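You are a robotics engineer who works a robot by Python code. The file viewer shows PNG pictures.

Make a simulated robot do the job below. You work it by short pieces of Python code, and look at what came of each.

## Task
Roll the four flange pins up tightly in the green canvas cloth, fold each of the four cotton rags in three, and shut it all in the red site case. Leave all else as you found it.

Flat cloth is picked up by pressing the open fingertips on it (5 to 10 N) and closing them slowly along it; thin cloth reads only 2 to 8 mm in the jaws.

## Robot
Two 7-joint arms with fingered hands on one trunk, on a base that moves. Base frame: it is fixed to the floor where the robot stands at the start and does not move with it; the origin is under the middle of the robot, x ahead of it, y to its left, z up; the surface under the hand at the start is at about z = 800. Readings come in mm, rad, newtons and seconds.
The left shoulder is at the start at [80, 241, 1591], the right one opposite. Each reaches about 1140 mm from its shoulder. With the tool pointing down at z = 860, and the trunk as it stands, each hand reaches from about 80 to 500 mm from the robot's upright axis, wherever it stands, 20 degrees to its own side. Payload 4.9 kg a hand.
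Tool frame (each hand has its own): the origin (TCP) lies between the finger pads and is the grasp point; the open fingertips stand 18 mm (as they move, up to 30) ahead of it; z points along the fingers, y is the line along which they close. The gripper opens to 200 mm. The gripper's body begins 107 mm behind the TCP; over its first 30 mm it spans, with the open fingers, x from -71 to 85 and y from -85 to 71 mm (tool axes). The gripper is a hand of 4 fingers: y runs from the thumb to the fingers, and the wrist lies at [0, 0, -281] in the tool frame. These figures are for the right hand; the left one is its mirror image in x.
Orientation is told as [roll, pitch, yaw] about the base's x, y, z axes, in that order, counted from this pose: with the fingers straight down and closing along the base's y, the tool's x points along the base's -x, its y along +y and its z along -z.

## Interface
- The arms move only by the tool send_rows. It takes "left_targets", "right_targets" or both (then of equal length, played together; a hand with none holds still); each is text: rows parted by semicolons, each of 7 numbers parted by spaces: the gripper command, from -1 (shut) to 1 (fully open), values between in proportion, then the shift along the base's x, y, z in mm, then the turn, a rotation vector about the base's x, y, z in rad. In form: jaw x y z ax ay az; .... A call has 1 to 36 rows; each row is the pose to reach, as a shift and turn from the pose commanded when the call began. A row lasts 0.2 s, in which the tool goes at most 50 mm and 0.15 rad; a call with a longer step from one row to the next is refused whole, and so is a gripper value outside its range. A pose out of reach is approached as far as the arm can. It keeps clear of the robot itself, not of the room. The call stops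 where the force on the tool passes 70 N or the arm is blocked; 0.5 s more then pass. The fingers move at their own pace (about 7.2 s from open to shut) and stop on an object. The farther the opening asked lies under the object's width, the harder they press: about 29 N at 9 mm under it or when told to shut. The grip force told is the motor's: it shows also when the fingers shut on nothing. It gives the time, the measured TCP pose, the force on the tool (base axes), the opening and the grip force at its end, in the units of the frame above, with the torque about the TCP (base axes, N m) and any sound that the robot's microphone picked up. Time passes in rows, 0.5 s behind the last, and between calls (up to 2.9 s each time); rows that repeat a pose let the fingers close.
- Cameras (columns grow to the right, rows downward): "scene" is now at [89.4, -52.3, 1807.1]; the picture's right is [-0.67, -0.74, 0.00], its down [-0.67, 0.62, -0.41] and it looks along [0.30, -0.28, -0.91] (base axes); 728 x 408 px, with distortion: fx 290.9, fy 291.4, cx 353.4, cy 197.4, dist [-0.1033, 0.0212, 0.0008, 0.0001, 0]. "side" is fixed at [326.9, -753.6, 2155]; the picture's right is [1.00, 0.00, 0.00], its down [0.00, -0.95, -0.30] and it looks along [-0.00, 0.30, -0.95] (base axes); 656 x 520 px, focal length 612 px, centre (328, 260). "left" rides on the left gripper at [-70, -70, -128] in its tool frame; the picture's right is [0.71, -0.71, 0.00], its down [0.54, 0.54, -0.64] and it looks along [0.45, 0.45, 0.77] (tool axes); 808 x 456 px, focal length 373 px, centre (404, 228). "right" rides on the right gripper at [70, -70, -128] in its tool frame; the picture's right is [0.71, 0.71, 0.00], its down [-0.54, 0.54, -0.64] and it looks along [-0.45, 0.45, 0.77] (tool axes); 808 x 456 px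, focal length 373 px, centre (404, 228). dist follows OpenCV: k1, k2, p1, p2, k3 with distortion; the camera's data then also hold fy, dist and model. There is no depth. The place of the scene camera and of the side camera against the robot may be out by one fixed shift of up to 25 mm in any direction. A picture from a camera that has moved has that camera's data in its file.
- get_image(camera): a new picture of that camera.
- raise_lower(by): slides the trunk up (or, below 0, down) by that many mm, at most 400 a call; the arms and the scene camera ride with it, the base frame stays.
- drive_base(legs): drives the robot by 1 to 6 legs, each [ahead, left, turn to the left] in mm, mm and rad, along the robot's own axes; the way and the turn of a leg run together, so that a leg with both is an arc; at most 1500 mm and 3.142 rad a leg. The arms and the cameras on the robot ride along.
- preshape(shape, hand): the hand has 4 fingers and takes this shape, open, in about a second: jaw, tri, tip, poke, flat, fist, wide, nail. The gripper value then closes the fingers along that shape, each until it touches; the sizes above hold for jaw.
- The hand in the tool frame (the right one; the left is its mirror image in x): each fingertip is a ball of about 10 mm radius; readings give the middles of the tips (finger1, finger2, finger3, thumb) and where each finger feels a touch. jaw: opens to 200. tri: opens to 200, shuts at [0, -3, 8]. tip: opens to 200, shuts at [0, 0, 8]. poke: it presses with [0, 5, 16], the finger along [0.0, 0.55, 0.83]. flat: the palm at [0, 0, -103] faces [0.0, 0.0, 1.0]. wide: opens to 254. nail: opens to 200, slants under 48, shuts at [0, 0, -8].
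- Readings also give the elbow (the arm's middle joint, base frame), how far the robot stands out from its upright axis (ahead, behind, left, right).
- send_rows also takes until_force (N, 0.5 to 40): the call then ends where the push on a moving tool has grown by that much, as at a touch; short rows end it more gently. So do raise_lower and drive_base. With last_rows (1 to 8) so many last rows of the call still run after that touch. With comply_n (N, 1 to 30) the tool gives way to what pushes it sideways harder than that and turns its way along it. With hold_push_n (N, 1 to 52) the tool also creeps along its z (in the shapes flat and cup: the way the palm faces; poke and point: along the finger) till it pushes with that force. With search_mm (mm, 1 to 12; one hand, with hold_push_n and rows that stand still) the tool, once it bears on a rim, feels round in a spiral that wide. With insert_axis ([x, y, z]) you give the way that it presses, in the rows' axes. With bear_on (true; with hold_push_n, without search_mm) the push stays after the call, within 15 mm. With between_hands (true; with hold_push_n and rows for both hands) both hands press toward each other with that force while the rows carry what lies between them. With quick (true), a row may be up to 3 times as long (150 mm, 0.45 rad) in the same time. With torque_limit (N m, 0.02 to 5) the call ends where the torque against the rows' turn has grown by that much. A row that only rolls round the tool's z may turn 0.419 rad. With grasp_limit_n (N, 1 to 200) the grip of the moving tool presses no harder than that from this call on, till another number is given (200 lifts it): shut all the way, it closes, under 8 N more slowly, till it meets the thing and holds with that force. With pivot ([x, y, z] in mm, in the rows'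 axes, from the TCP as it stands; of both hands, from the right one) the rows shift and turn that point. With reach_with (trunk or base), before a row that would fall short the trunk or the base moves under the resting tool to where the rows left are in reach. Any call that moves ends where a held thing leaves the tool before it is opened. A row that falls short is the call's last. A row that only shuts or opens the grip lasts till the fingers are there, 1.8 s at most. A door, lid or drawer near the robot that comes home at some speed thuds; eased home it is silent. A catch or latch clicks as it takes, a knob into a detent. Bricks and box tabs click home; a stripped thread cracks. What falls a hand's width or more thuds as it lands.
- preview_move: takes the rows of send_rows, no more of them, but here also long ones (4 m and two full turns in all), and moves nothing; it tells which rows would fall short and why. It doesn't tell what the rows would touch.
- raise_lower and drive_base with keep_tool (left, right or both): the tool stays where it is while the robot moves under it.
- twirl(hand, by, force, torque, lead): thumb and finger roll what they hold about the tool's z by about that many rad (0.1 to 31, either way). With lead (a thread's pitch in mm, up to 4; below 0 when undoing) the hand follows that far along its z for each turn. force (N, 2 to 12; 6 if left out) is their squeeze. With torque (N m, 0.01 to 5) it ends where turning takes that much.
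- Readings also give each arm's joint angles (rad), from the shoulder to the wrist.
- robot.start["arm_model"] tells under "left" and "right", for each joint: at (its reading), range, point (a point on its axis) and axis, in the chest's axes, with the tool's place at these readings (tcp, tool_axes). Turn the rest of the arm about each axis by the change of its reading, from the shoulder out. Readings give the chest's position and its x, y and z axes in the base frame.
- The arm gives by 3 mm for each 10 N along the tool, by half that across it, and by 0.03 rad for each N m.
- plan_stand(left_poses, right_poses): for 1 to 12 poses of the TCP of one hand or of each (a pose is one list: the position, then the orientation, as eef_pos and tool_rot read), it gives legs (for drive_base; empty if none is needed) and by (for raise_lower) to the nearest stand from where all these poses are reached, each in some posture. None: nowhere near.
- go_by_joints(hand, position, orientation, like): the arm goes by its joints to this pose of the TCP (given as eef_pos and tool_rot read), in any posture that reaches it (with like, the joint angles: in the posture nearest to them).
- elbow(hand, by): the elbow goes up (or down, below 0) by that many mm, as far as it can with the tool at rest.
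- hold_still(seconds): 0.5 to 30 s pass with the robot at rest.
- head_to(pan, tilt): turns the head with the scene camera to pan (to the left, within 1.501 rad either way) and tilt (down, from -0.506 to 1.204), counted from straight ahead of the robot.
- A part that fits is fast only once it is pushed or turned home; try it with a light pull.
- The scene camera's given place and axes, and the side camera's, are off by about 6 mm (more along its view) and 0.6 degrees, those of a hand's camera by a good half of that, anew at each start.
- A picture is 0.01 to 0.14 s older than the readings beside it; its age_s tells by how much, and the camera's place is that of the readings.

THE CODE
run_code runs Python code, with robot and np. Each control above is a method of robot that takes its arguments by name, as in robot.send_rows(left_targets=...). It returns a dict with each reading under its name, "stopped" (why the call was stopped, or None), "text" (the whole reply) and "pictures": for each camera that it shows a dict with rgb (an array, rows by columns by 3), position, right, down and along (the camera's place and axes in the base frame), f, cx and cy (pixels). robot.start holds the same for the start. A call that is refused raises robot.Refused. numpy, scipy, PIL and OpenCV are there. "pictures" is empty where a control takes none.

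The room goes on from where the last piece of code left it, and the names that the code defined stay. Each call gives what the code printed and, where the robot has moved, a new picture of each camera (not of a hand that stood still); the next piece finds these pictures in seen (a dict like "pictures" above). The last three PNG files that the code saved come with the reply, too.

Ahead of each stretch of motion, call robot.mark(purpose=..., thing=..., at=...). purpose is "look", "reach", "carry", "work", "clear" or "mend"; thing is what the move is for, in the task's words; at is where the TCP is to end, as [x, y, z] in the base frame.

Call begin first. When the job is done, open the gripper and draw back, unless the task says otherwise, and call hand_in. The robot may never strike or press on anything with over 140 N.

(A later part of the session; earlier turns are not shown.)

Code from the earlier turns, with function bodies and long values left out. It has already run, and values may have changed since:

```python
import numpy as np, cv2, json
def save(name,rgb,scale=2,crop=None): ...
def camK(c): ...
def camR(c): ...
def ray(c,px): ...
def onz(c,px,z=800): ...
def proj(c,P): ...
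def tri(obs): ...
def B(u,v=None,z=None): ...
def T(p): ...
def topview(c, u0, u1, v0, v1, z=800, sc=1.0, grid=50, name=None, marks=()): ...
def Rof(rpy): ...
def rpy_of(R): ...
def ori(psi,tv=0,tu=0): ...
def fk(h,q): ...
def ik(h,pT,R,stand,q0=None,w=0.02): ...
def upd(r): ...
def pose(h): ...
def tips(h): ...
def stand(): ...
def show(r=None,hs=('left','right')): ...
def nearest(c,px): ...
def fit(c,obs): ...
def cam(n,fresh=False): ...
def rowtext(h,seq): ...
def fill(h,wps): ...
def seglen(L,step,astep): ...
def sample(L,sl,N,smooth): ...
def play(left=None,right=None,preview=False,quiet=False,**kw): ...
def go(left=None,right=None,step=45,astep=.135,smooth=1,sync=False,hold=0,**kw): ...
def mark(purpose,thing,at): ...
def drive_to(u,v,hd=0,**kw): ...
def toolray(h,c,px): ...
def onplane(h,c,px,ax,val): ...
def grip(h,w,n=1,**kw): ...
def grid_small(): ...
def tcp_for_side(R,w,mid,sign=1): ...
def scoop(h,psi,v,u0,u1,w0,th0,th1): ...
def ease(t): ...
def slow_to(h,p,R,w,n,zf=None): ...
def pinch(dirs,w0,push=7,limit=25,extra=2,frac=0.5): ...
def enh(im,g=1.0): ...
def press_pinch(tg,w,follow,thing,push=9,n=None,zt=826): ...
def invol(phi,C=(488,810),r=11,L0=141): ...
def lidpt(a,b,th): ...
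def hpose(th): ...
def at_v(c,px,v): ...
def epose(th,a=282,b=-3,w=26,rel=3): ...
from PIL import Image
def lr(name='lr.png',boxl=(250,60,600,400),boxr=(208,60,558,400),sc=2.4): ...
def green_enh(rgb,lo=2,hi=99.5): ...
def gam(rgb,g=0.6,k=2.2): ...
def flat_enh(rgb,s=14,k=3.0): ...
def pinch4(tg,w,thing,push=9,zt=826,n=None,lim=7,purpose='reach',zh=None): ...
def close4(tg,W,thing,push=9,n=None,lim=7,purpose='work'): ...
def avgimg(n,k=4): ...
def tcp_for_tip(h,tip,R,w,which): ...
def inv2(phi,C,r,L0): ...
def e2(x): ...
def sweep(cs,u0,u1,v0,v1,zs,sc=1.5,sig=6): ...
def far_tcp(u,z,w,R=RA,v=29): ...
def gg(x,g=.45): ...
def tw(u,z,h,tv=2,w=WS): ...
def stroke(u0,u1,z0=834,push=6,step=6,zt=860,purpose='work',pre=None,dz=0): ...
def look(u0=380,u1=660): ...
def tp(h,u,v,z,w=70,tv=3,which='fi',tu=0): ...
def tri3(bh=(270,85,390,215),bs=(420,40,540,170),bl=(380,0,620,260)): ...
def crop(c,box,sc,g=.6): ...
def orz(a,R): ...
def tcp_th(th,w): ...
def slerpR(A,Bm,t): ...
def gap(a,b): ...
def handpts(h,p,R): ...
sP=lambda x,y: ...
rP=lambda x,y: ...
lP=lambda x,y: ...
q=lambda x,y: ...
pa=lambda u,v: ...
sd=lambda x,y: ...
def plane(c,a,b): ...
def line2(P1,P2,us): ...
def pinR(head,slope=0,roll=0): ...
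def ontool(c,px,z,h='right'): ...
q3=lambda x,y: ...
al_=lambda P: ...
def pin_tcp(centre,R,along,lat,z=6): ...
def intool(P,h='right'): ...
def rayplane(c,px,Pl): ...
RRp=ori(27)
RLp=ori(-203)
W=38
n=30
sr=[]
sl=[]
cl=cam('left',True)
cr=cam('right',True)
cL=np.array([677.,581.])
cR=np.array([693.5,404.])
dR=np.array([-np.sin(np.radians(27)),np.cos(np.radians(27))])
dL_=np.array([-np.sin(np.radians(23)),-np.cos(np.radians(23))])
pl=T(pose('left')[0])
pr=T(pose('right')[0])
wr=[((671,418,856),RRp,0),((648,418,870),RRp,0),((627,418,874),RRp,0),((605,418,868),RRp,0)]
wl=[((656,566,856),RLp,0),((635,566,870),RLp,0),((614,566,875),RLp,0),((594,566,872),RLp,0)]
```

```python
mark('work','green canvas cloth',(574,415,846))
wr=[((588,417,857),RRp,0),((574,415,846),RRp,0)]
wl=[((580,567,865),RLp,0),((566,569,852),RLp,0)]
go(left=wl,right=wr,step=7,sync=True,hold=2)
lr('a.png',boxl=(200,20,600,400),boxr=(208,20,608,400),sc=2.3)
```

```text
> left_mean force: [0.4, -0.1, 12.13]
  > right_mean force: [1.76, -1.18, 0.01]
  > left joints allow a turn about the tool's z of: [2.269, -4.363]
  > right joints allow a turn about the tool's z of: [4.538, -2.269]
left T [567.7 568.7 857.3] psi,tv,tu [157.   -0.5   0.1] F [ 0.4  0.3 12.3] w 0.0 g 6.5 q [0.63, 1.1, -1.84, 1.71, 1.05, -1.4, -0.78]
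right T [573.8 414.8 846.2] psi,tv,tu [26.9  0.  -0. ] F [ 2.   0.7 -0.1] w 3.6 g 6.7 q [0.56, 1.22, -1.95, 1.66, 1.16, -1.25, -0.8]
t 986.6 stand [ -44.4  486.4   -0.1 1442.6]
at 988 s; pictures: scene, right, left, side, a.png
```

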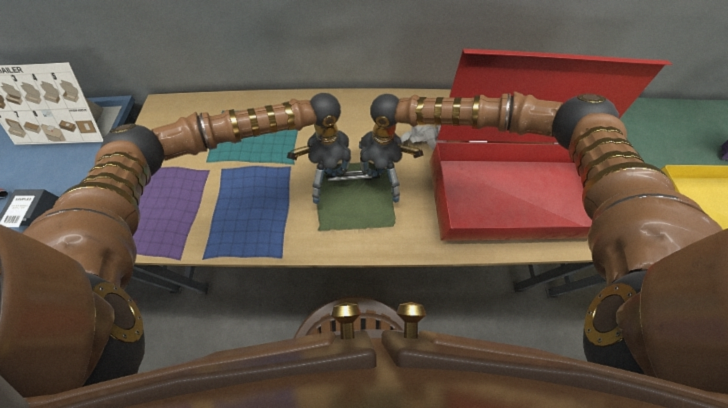

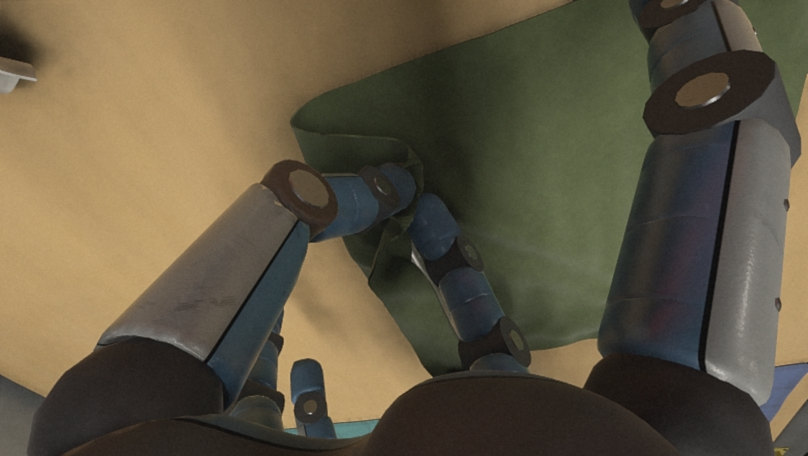

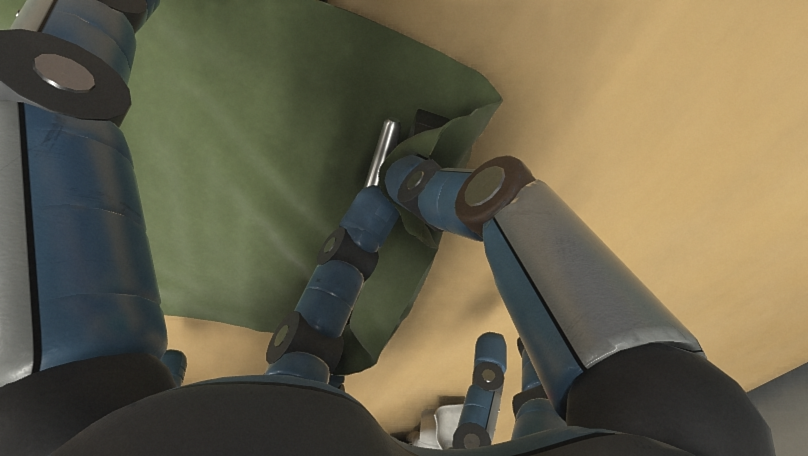

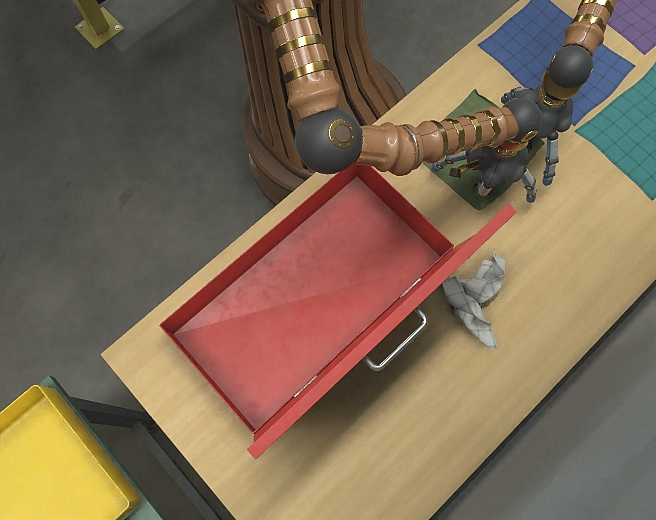

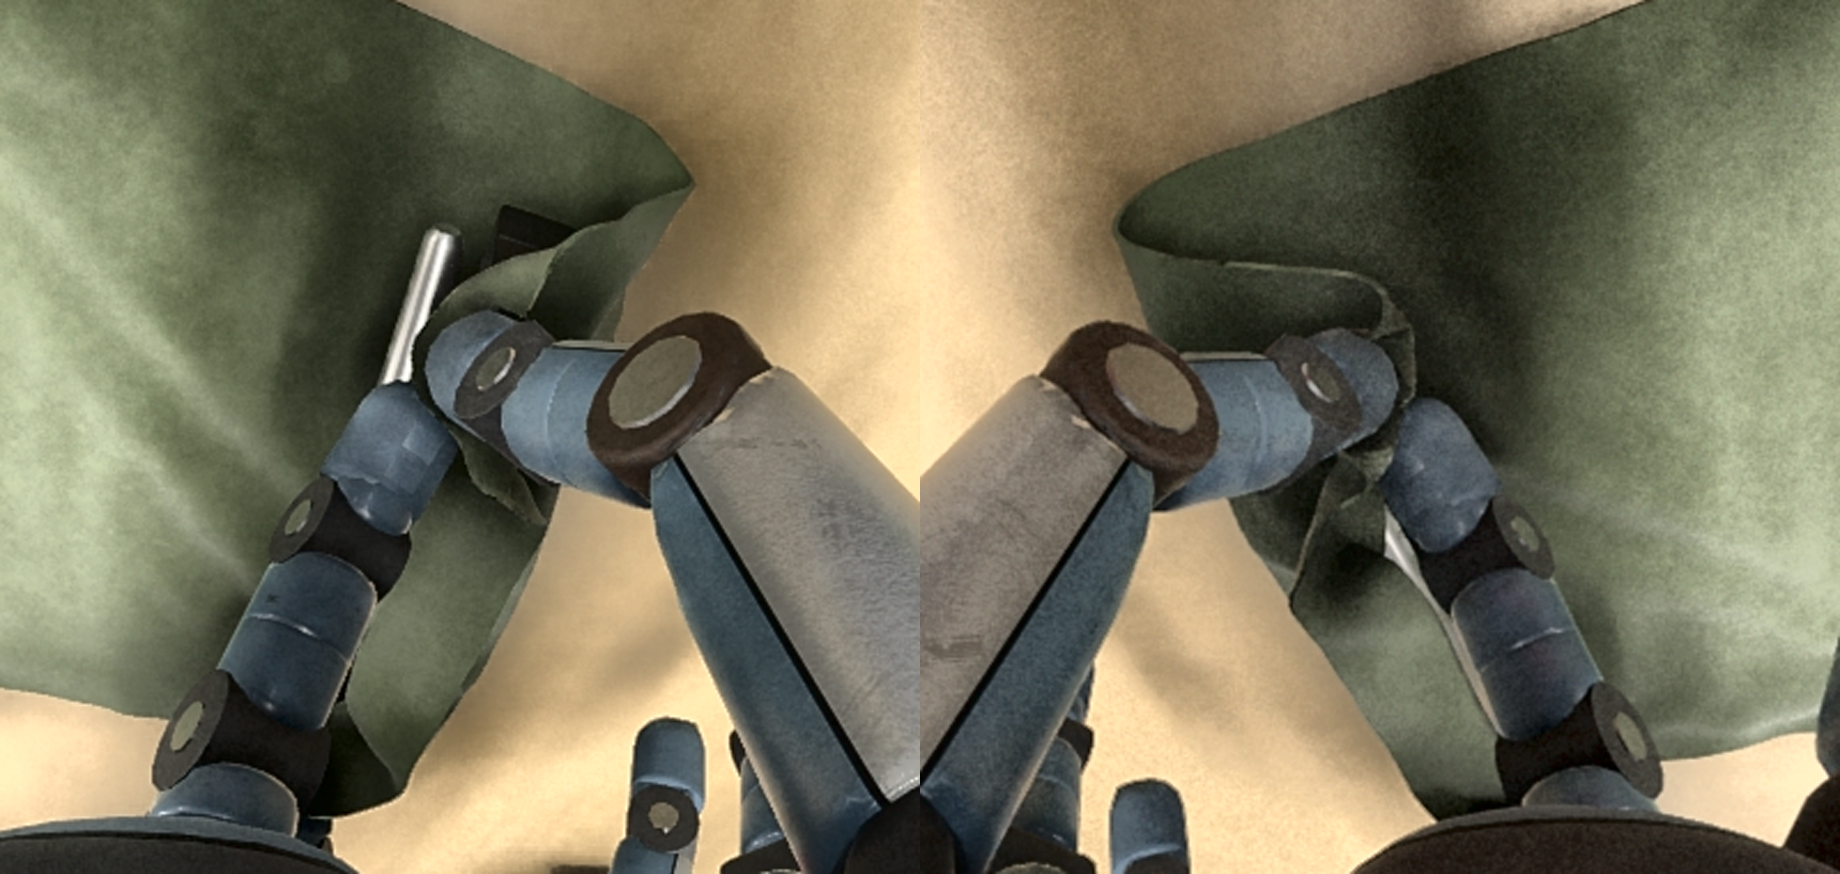

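```python
pl=np.array([566,569,856.]);pr=np.array([574,415,845.5])
mark('clear','green canvas cloth',(540,398,850))
sl=[(pl+np.r_[-dL_*2.4*i*[.3,1],0],RLp,5.4*i) for i in range(1,8)];sr=[(pr+np.r_[-dR*2.4*i*[.3,1],0],RRp,5.4*i) for i in range(1,8)]
sl+=[(sl[-1][0]+[-10*i,0,1.5*i],RLp,38) for i in range(1,5)];sr+=[(sr[-1][0]+[-10*i,0,1.5*i],RRp,38) for i in range(1,5)]
play(left=sl,right=sr)
lr('a.png',boxl=(200,20,600,400),boxr=(208,20,608,400),sc=2.3)
print(tips('left'),tips('right'))
```

```text
  > left joints allow a turn about the tool's z of: [2.443, -4.538]
  > right joints allow a turn about the tool's z of: [4.538, -2.443]
left T [526.5 584.8 857.2] psi,tv,tu [157.    0.1   0. ] F [-2.2 -0.7  0.3] w 38.0 g 0.1 q [0.71, 1.09, -1.89, 1.83, 1.02, -1.42, -0.74]
right T [536.1 399.4 851.2] psi,tv,tu [26.9  0.  -0. ] F [-0.2  0.4 -1.7] w 37.8 g 0.0 q [0.63, 1.23, -1.99, 1.79, 1.12, -1.26, -0.73]
t 990.9 stand [ -44.4  486.3   -0.1 1441.9]
[[392.2 641.9 870.2]
 [515.4 559.5 849.2]
 [660.9 528.3 869.7]
 [538.1 612.1 849.2]] [[406.9 333.2 864.3]
 [523.9 425.1 843.4]
 [665.9 465.4 864.3]
 [549.1 373.5 843. ]]
at 991 s; pictures: scene, right, left, side, a.png
```

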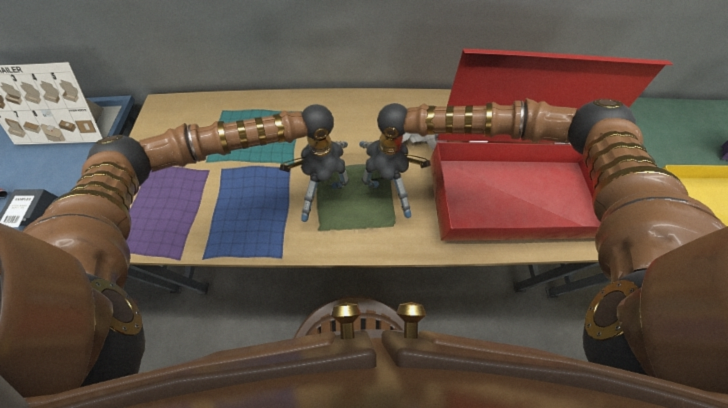

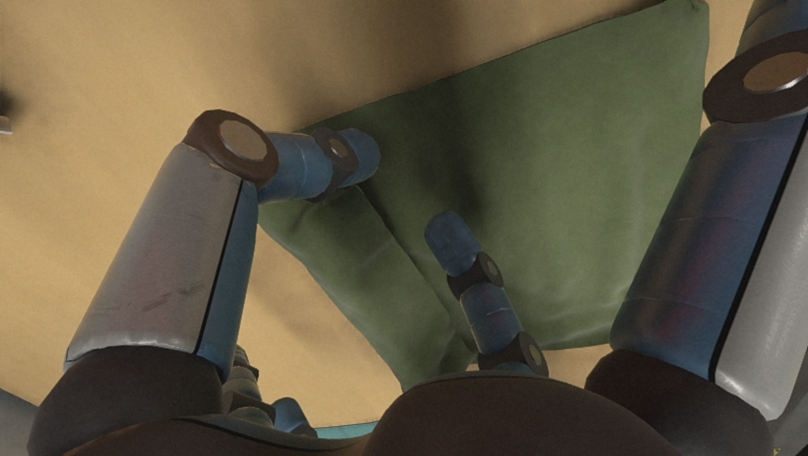

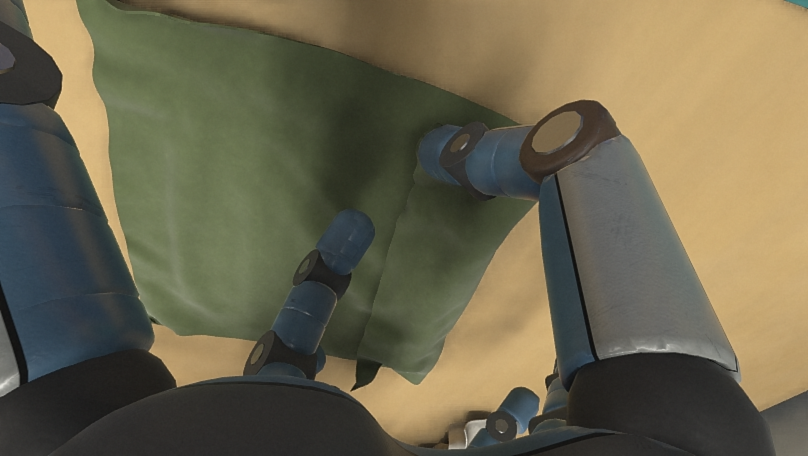

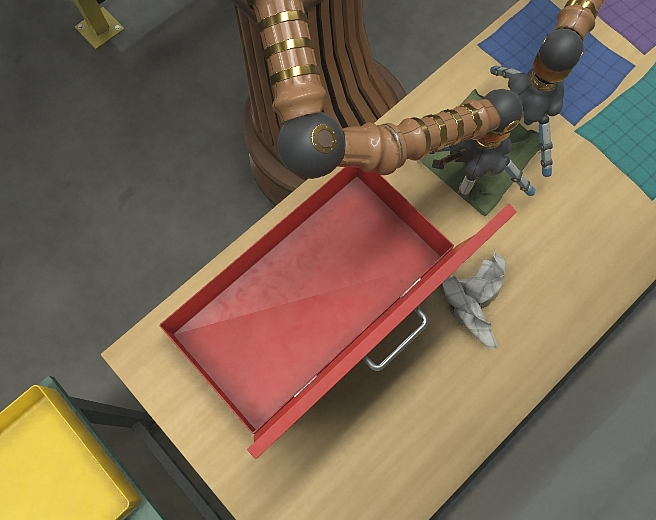

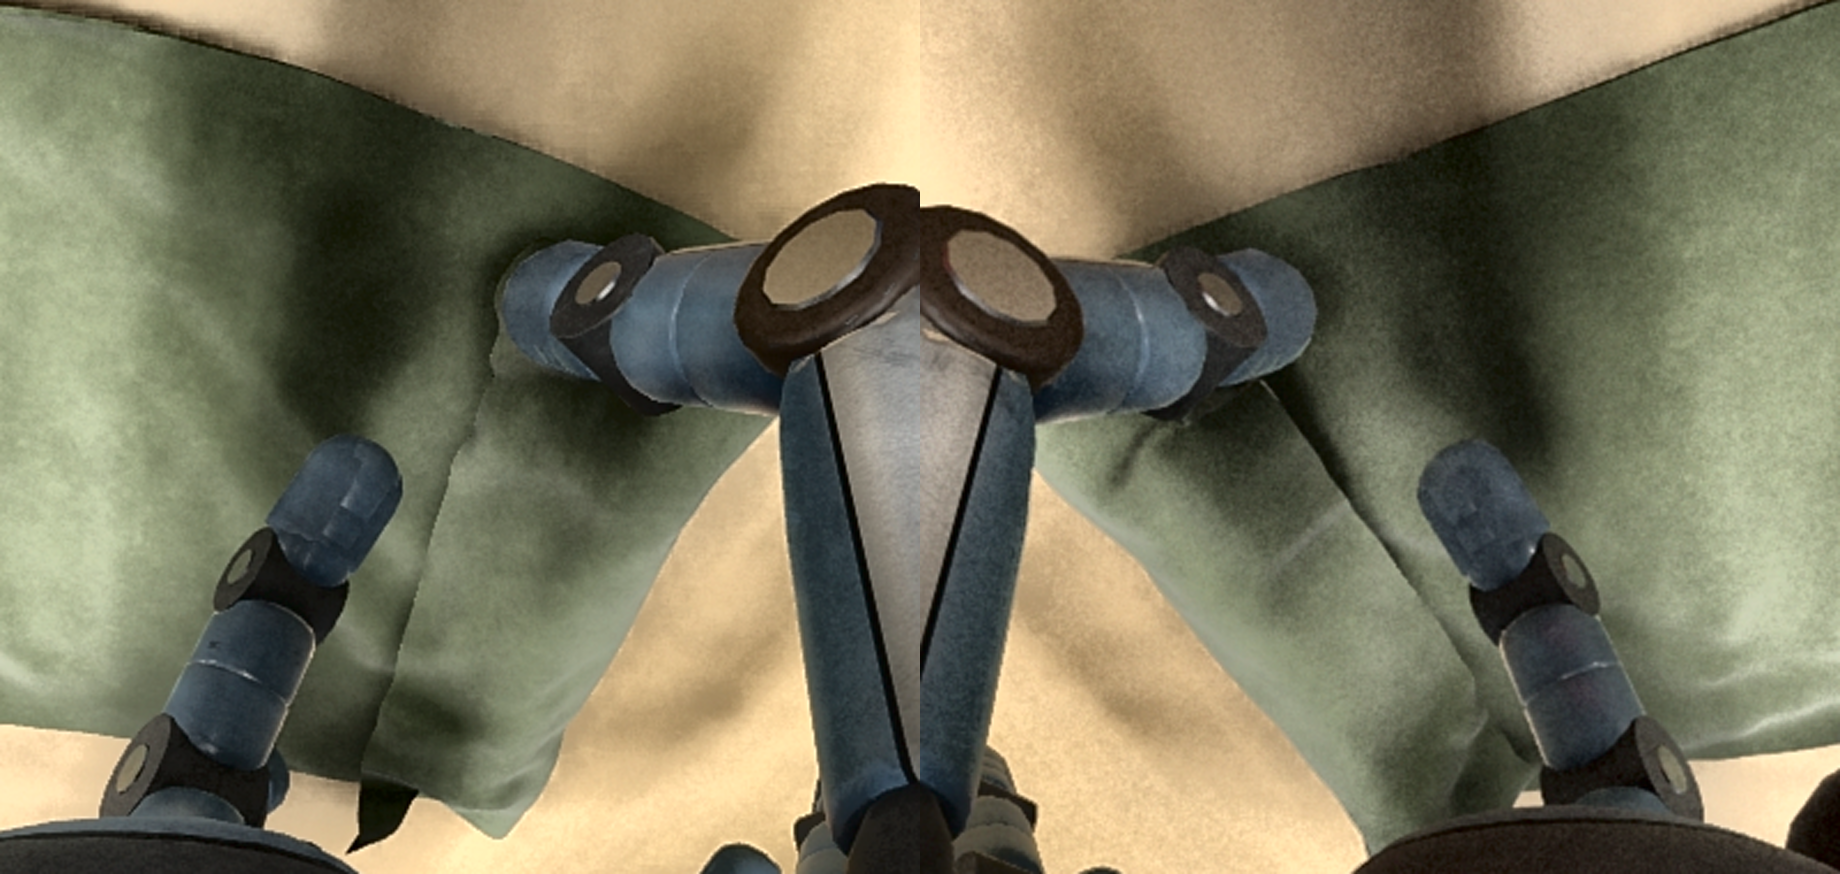

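```python
mark('reach','green canvas cloth',(410,405,826))
go(left=[((470,582,872),RLp,38),((402,575,872),RLp,38)],right=[((475,402,872),RRp,38),((411,405,872),RRp,38)],sync=True,step=35)
cs=avgimg('scene',4);cd=avgimg('side',4);cl=cam('left',True);cr=cam('right',True)
Image.fromarray(np.vstack([np.hstack([gg(topview(c,520,680,340,650,z=818,sc=3,grid=20),.6) for c in cc]) for cc in ((cs,cd),(cl,cr))])).save('a.png')
Image.fromarray(np.hstack([gg(topview(cl,340,480,500,680,z=803,sc=4.5,grid=20),.8),gg(topview(cr,340,480,310,490,z=803,sc=4.5,grid=20),.8)])).save('b.png')
print(tips('left'),tips('right'))
```

```text
> left joints allow a turn about the tool's z of: [2.967, -4.189]
  > right joints allow a turn about the tool's z of: [4.189, -2.967]
left T [401.5 574.7 871.9] psi,tv,tu [157.    0.1   0. ] F [-2.1  0.1  1. ] w 38.0 g 0.1 q [0.81, 1.06, -2.03, 2.14, 0.9, -1.51, -0.5]
right T [410.7 405.8 872. ] psi,tv,tu [26.9  0.  -0. ] F [ 1.1  1.4 -1. ] w 38.0 g 0.0 q [0.7, 1.22, -2.09, 2.12, 0.98, -1.35, -0.46]
t 992.8 stand [ -44.4  486.4   -0.1 1441.7]
[[267.2 631.8 884.9]
 [390.4 549.4 863.9]
 [535.9 518.3 884.4]
 [413.1 602.  863.9]] [[281.6 339.7 885.1]
 [398.6 431.5 864.2]
 [540.5 471.8 885.1]
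 [423.8 379.9 863.8]]
at 993 s; pictures: scene, right, left, side, a.png, b.png
```

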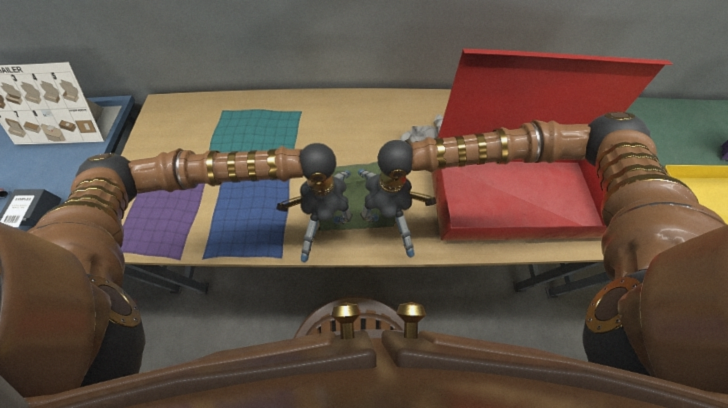

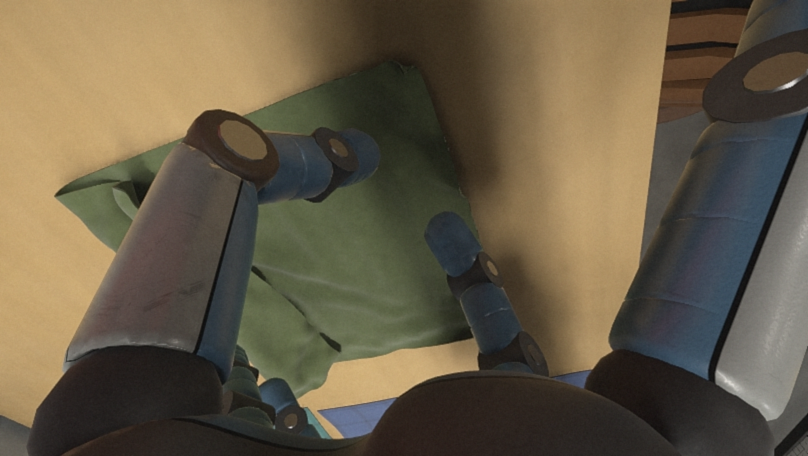

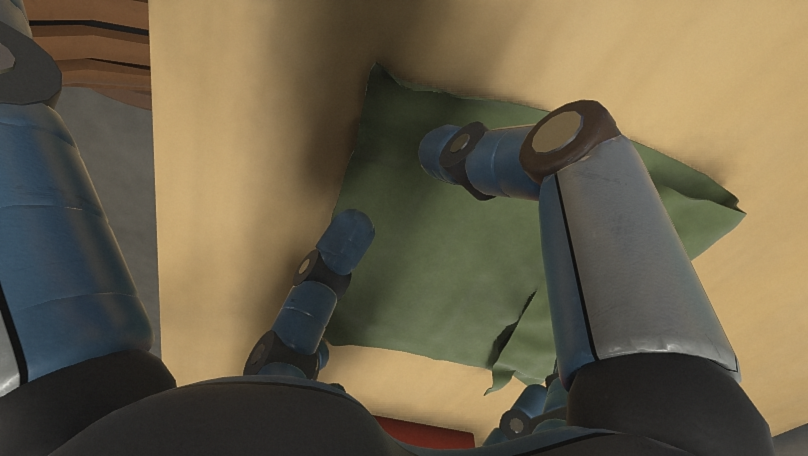

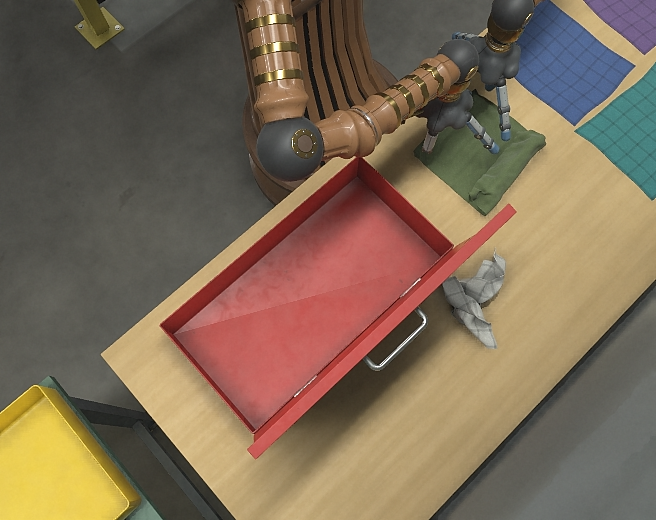

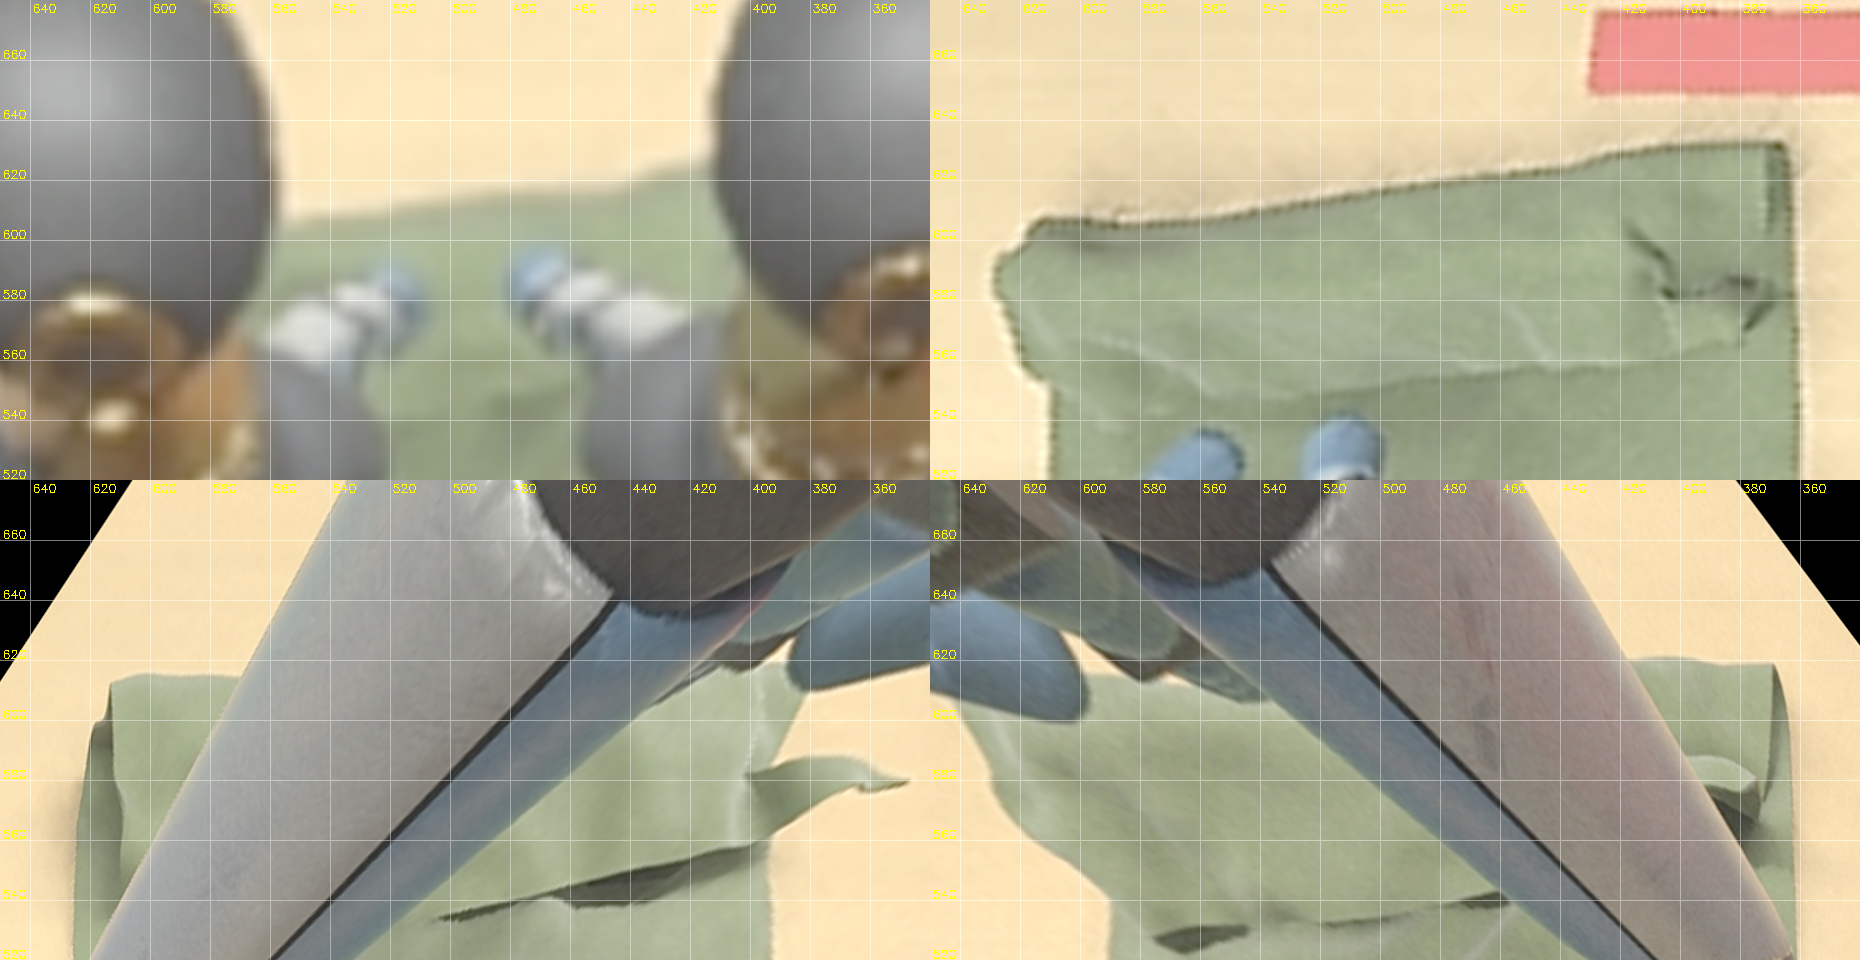

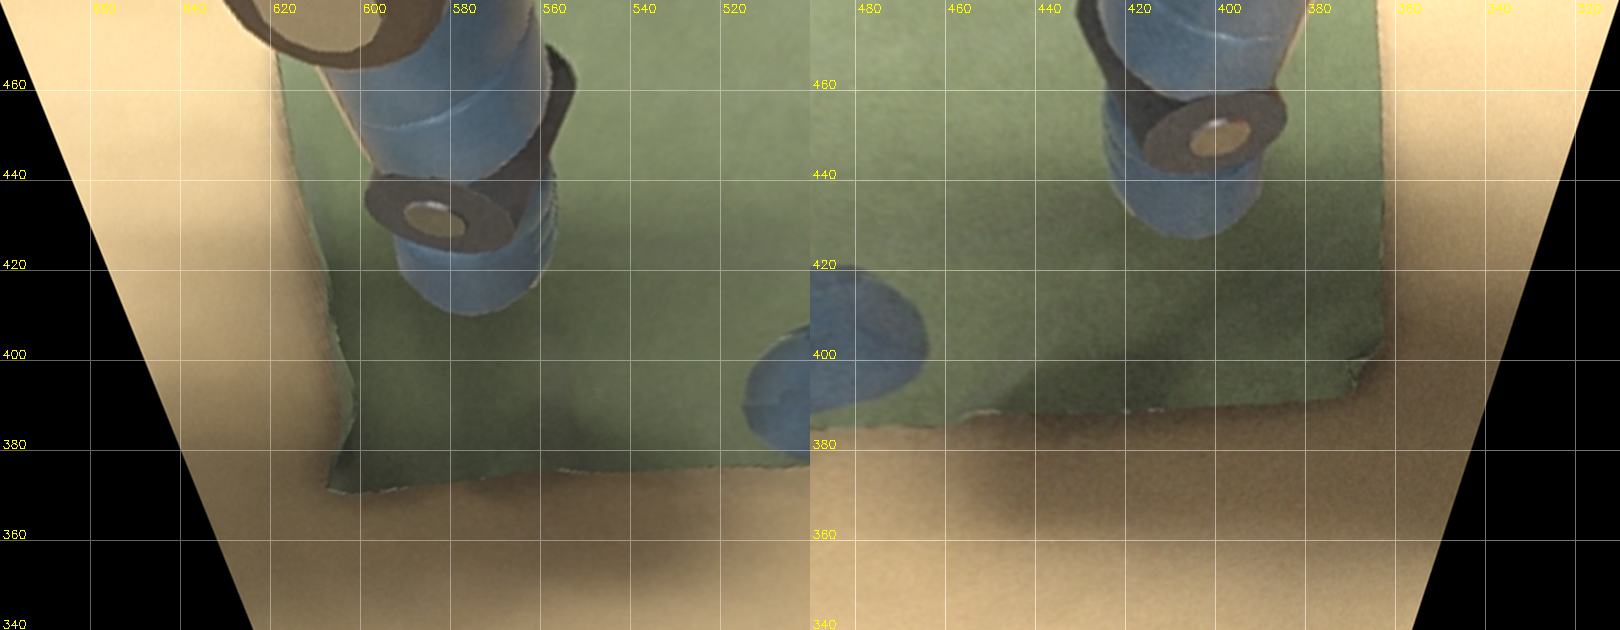

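```python
cL=np.array([398.,572.]);cR=np.array([411.,400.])
press_pinch({'left':(cL,RLp,dL_),'right':(cR,RRp,dR)},W,15.5,'green canvas cloth')
pl=T(pose('left')[0]);pr=T(pose('right')[0])
go(left=[(pl+[5,0,32],RLp,0)],right=[(pr+[5,0,32],RRp,0)],step=9,sync=True)
lr('a.png')
```

```text
{'left': (np.float64(819.3), np.float64(10.3)), 'right': (np.float64(819.3), np.float64(10.7))}
  > left_mean force: [1.22, 0.55, 8.04]
  > right_mean force: [-0.22, -3.78, 8.95]
  > left joints allow a turn about the tool's z of: [2.967, -4.363]
  > right joints allow a turn about the tool's z of: [4.363, -2.967]
left T [392.2 557.2 817.9] psi,tv,tu [157.1  -0.2  -0.1] F [0.1 1.6 9.3] w 6.3 g 7.4 q [0.78, 0.99, -2.1, 2.04, 0.81, -1.44, -0.5]
right T [405.3 413.8 818.7] psi,tv,tu [27.  -0.2 -0.1] F [ 2.6 -2.6  9.3] w 3.6 g 7.3 q [0.68, 1.14, -2.15, 2.02, 0.91, -1.3, -0.48]
t 998.6 stand [ -44.5  486.4   -0.1 1441.7]
left [[-118.5, 0.4, 5.9], [0.7, 12.6, 5.5], [119.0, 0.3, 4.8], [0.5, -6.0, 6.2]]
right [[124.2, 0.3, 1.7], [0.1, 16.7, 7.1], [-125.7, 0.2, 2.2], [-0.5, -2.6, 6.8]]
  > left joints allow a turn about the tool's z of: [2.967, -4.363]
  > right joints allow a turn about the tool's z of: [4.538, -2.967]
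left T [397.  557.8 845.3] psi,tv,tu [157.1  -0.1  -0. ] F [-2.4  1.   0.9] w 5.7 g 6.7 q [0.78, 1.02, -2.06, 2.09, 0.85, -1.48, -0.49]
right T [409.5 413.9 846.9] psi,tv,tu [26.9  0.  -0. ] F [ 0.1  0.1 -2. ] w 3.1 g 7.2 q [0.69, 1.18, -2.11, 2.07, 0.95, -1.33, -0.47]
t 1001.0 stand [ -44.4  486.4   -0.1 1441.6]
at 1001 s; pictures: scene, right, left, side, a.png
```

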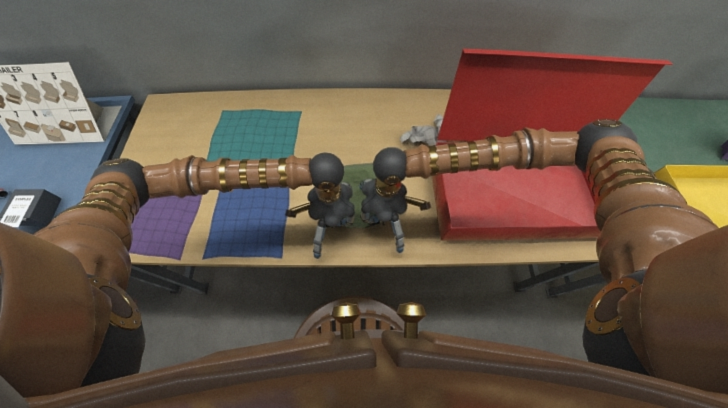

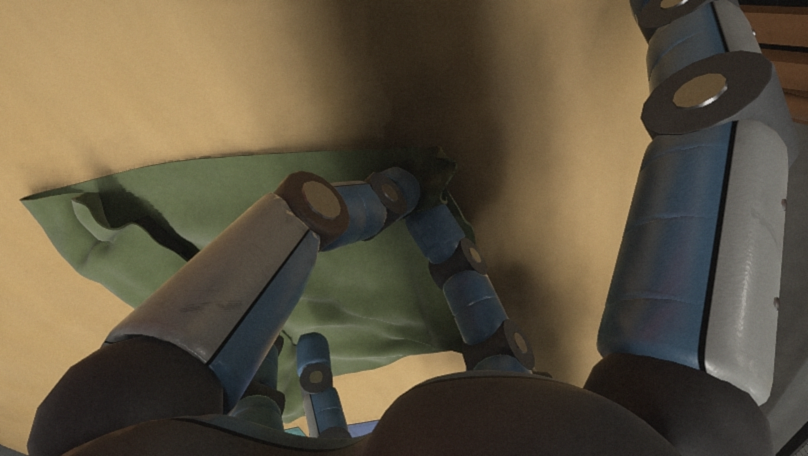

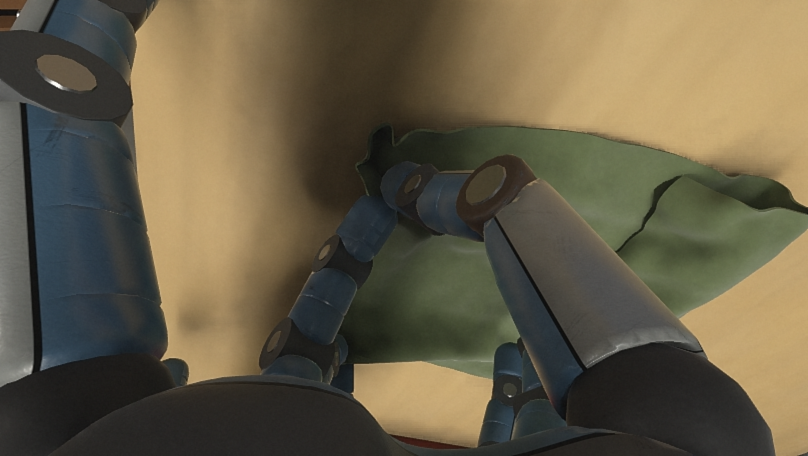

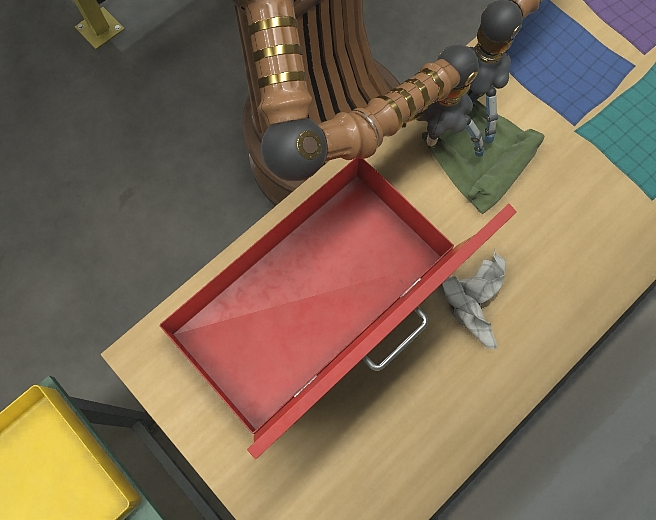

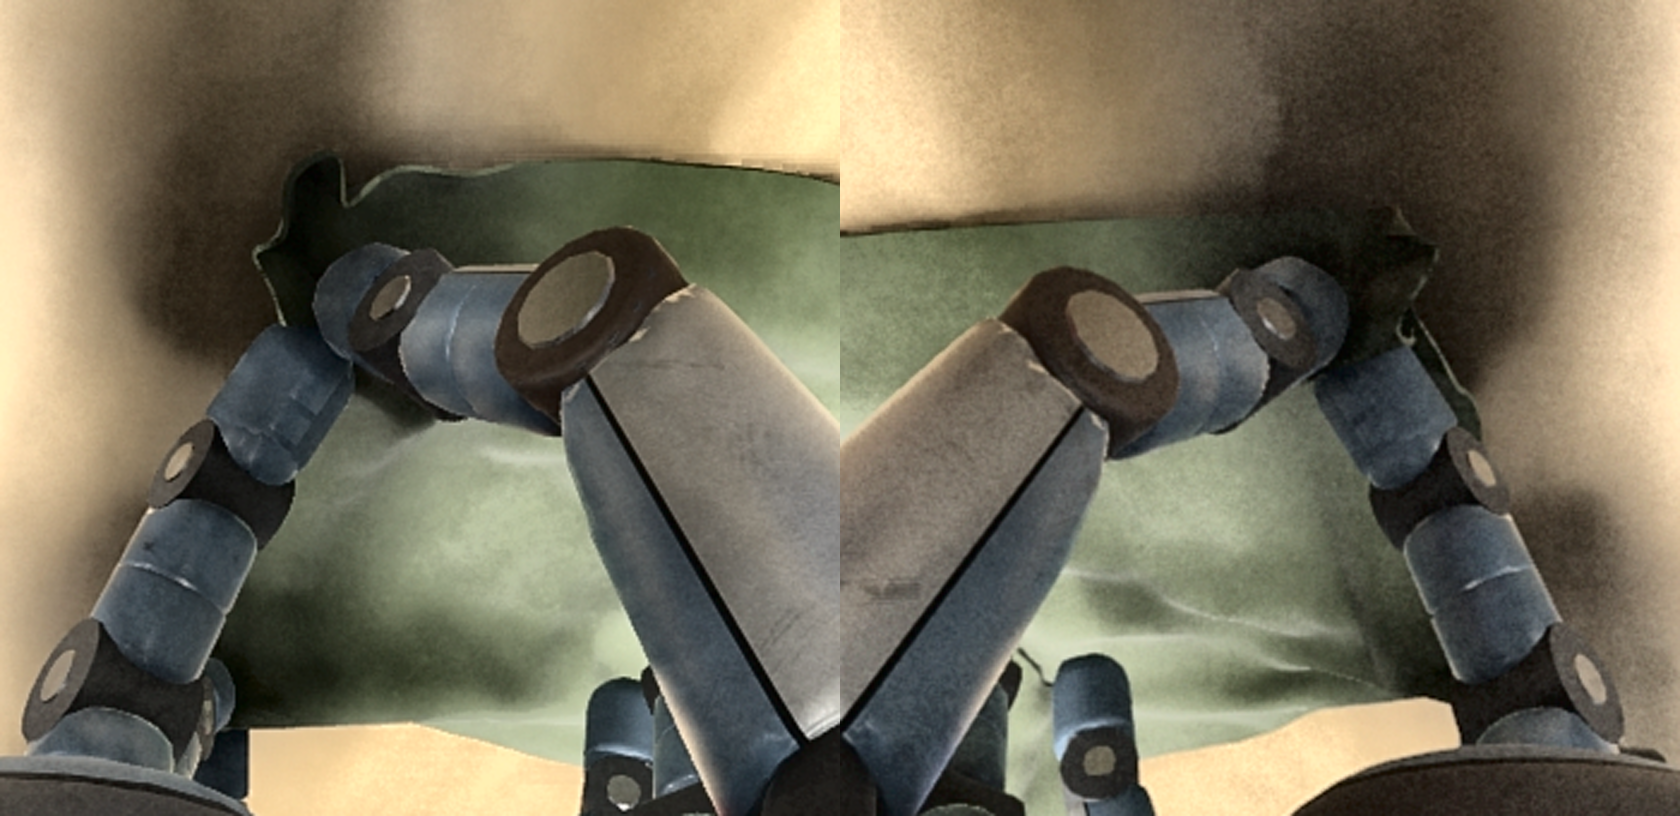

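```python
cd=avgimg('side',4);a0=gg(topview(cd,520,680,340,650,z=818,sc=3,grid=20),.6)
mark('work','green canvas cloth',(590,420,988))
def arc(c,r0,r1,a0,a1,v0,v1,R,n):
    out=[]
    for i in range(1,n+1):
        t=i/n;a=np.radians(a0+(a1-a0)*t);r=r0+(r1-r0)*t
        out.append((np.array([c[0]-r*np.cos(a),v0+(v1-v0)*t,c[1]+8+r*np.sin(a)]),R,0))
    return out
wl=arc((567,804),173,180,11,95,558,567,RLp,14);wr=arc((575,804),169,175,12,95,414,420,RRp,14)
play(left=wl+[wl[-1]]*3,right=wr+[wr[-1]]*3)
cd=avgimg('side',4);cs=avgimg('scene',4)
Image.fromarray(np.vstack([a0,gg(topview(cd,520,680,340,650,z=818,sc=3,grid=20),.6)])).save('b.png')
Image.fromarray(crop(cs,(300,120,420,210),10,.5)).save('c.png')
```

```text
> left_mean force: [-1.22, 1.5, -0.04]
  > right_mean force: [0.52, 0.87, -1.59]
  > left joints allow a turn about the tool's z of: [2.269, -4.014]
  > right joints allow a turn about the tool's z of: [4.014, -2.094]
left T [583.  566.7 992.4] psi,tv,tu [157.1   0.1  -0.2] F [-2.2 -0.4 -0.3] w 6.1 g 7.2 q [0.63, 1.22, -1.65, 1.83, 1.2, -1.59, -0.76]
right T [590.4 420.  985.7] psi,tv,tu [27.4  0.2  0. ] F [-0.6  1.  -1.1] w 3.1 g 8.0 q [0.58, 1.36, -1.78, 1.8, 1.32, -1.42, -0.78]
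t 1005.3 stand [ -44.4  486.4   -0.1 1442. ]
at 1006 s; pictures: scene, right, left, side, b.png, c.png
```

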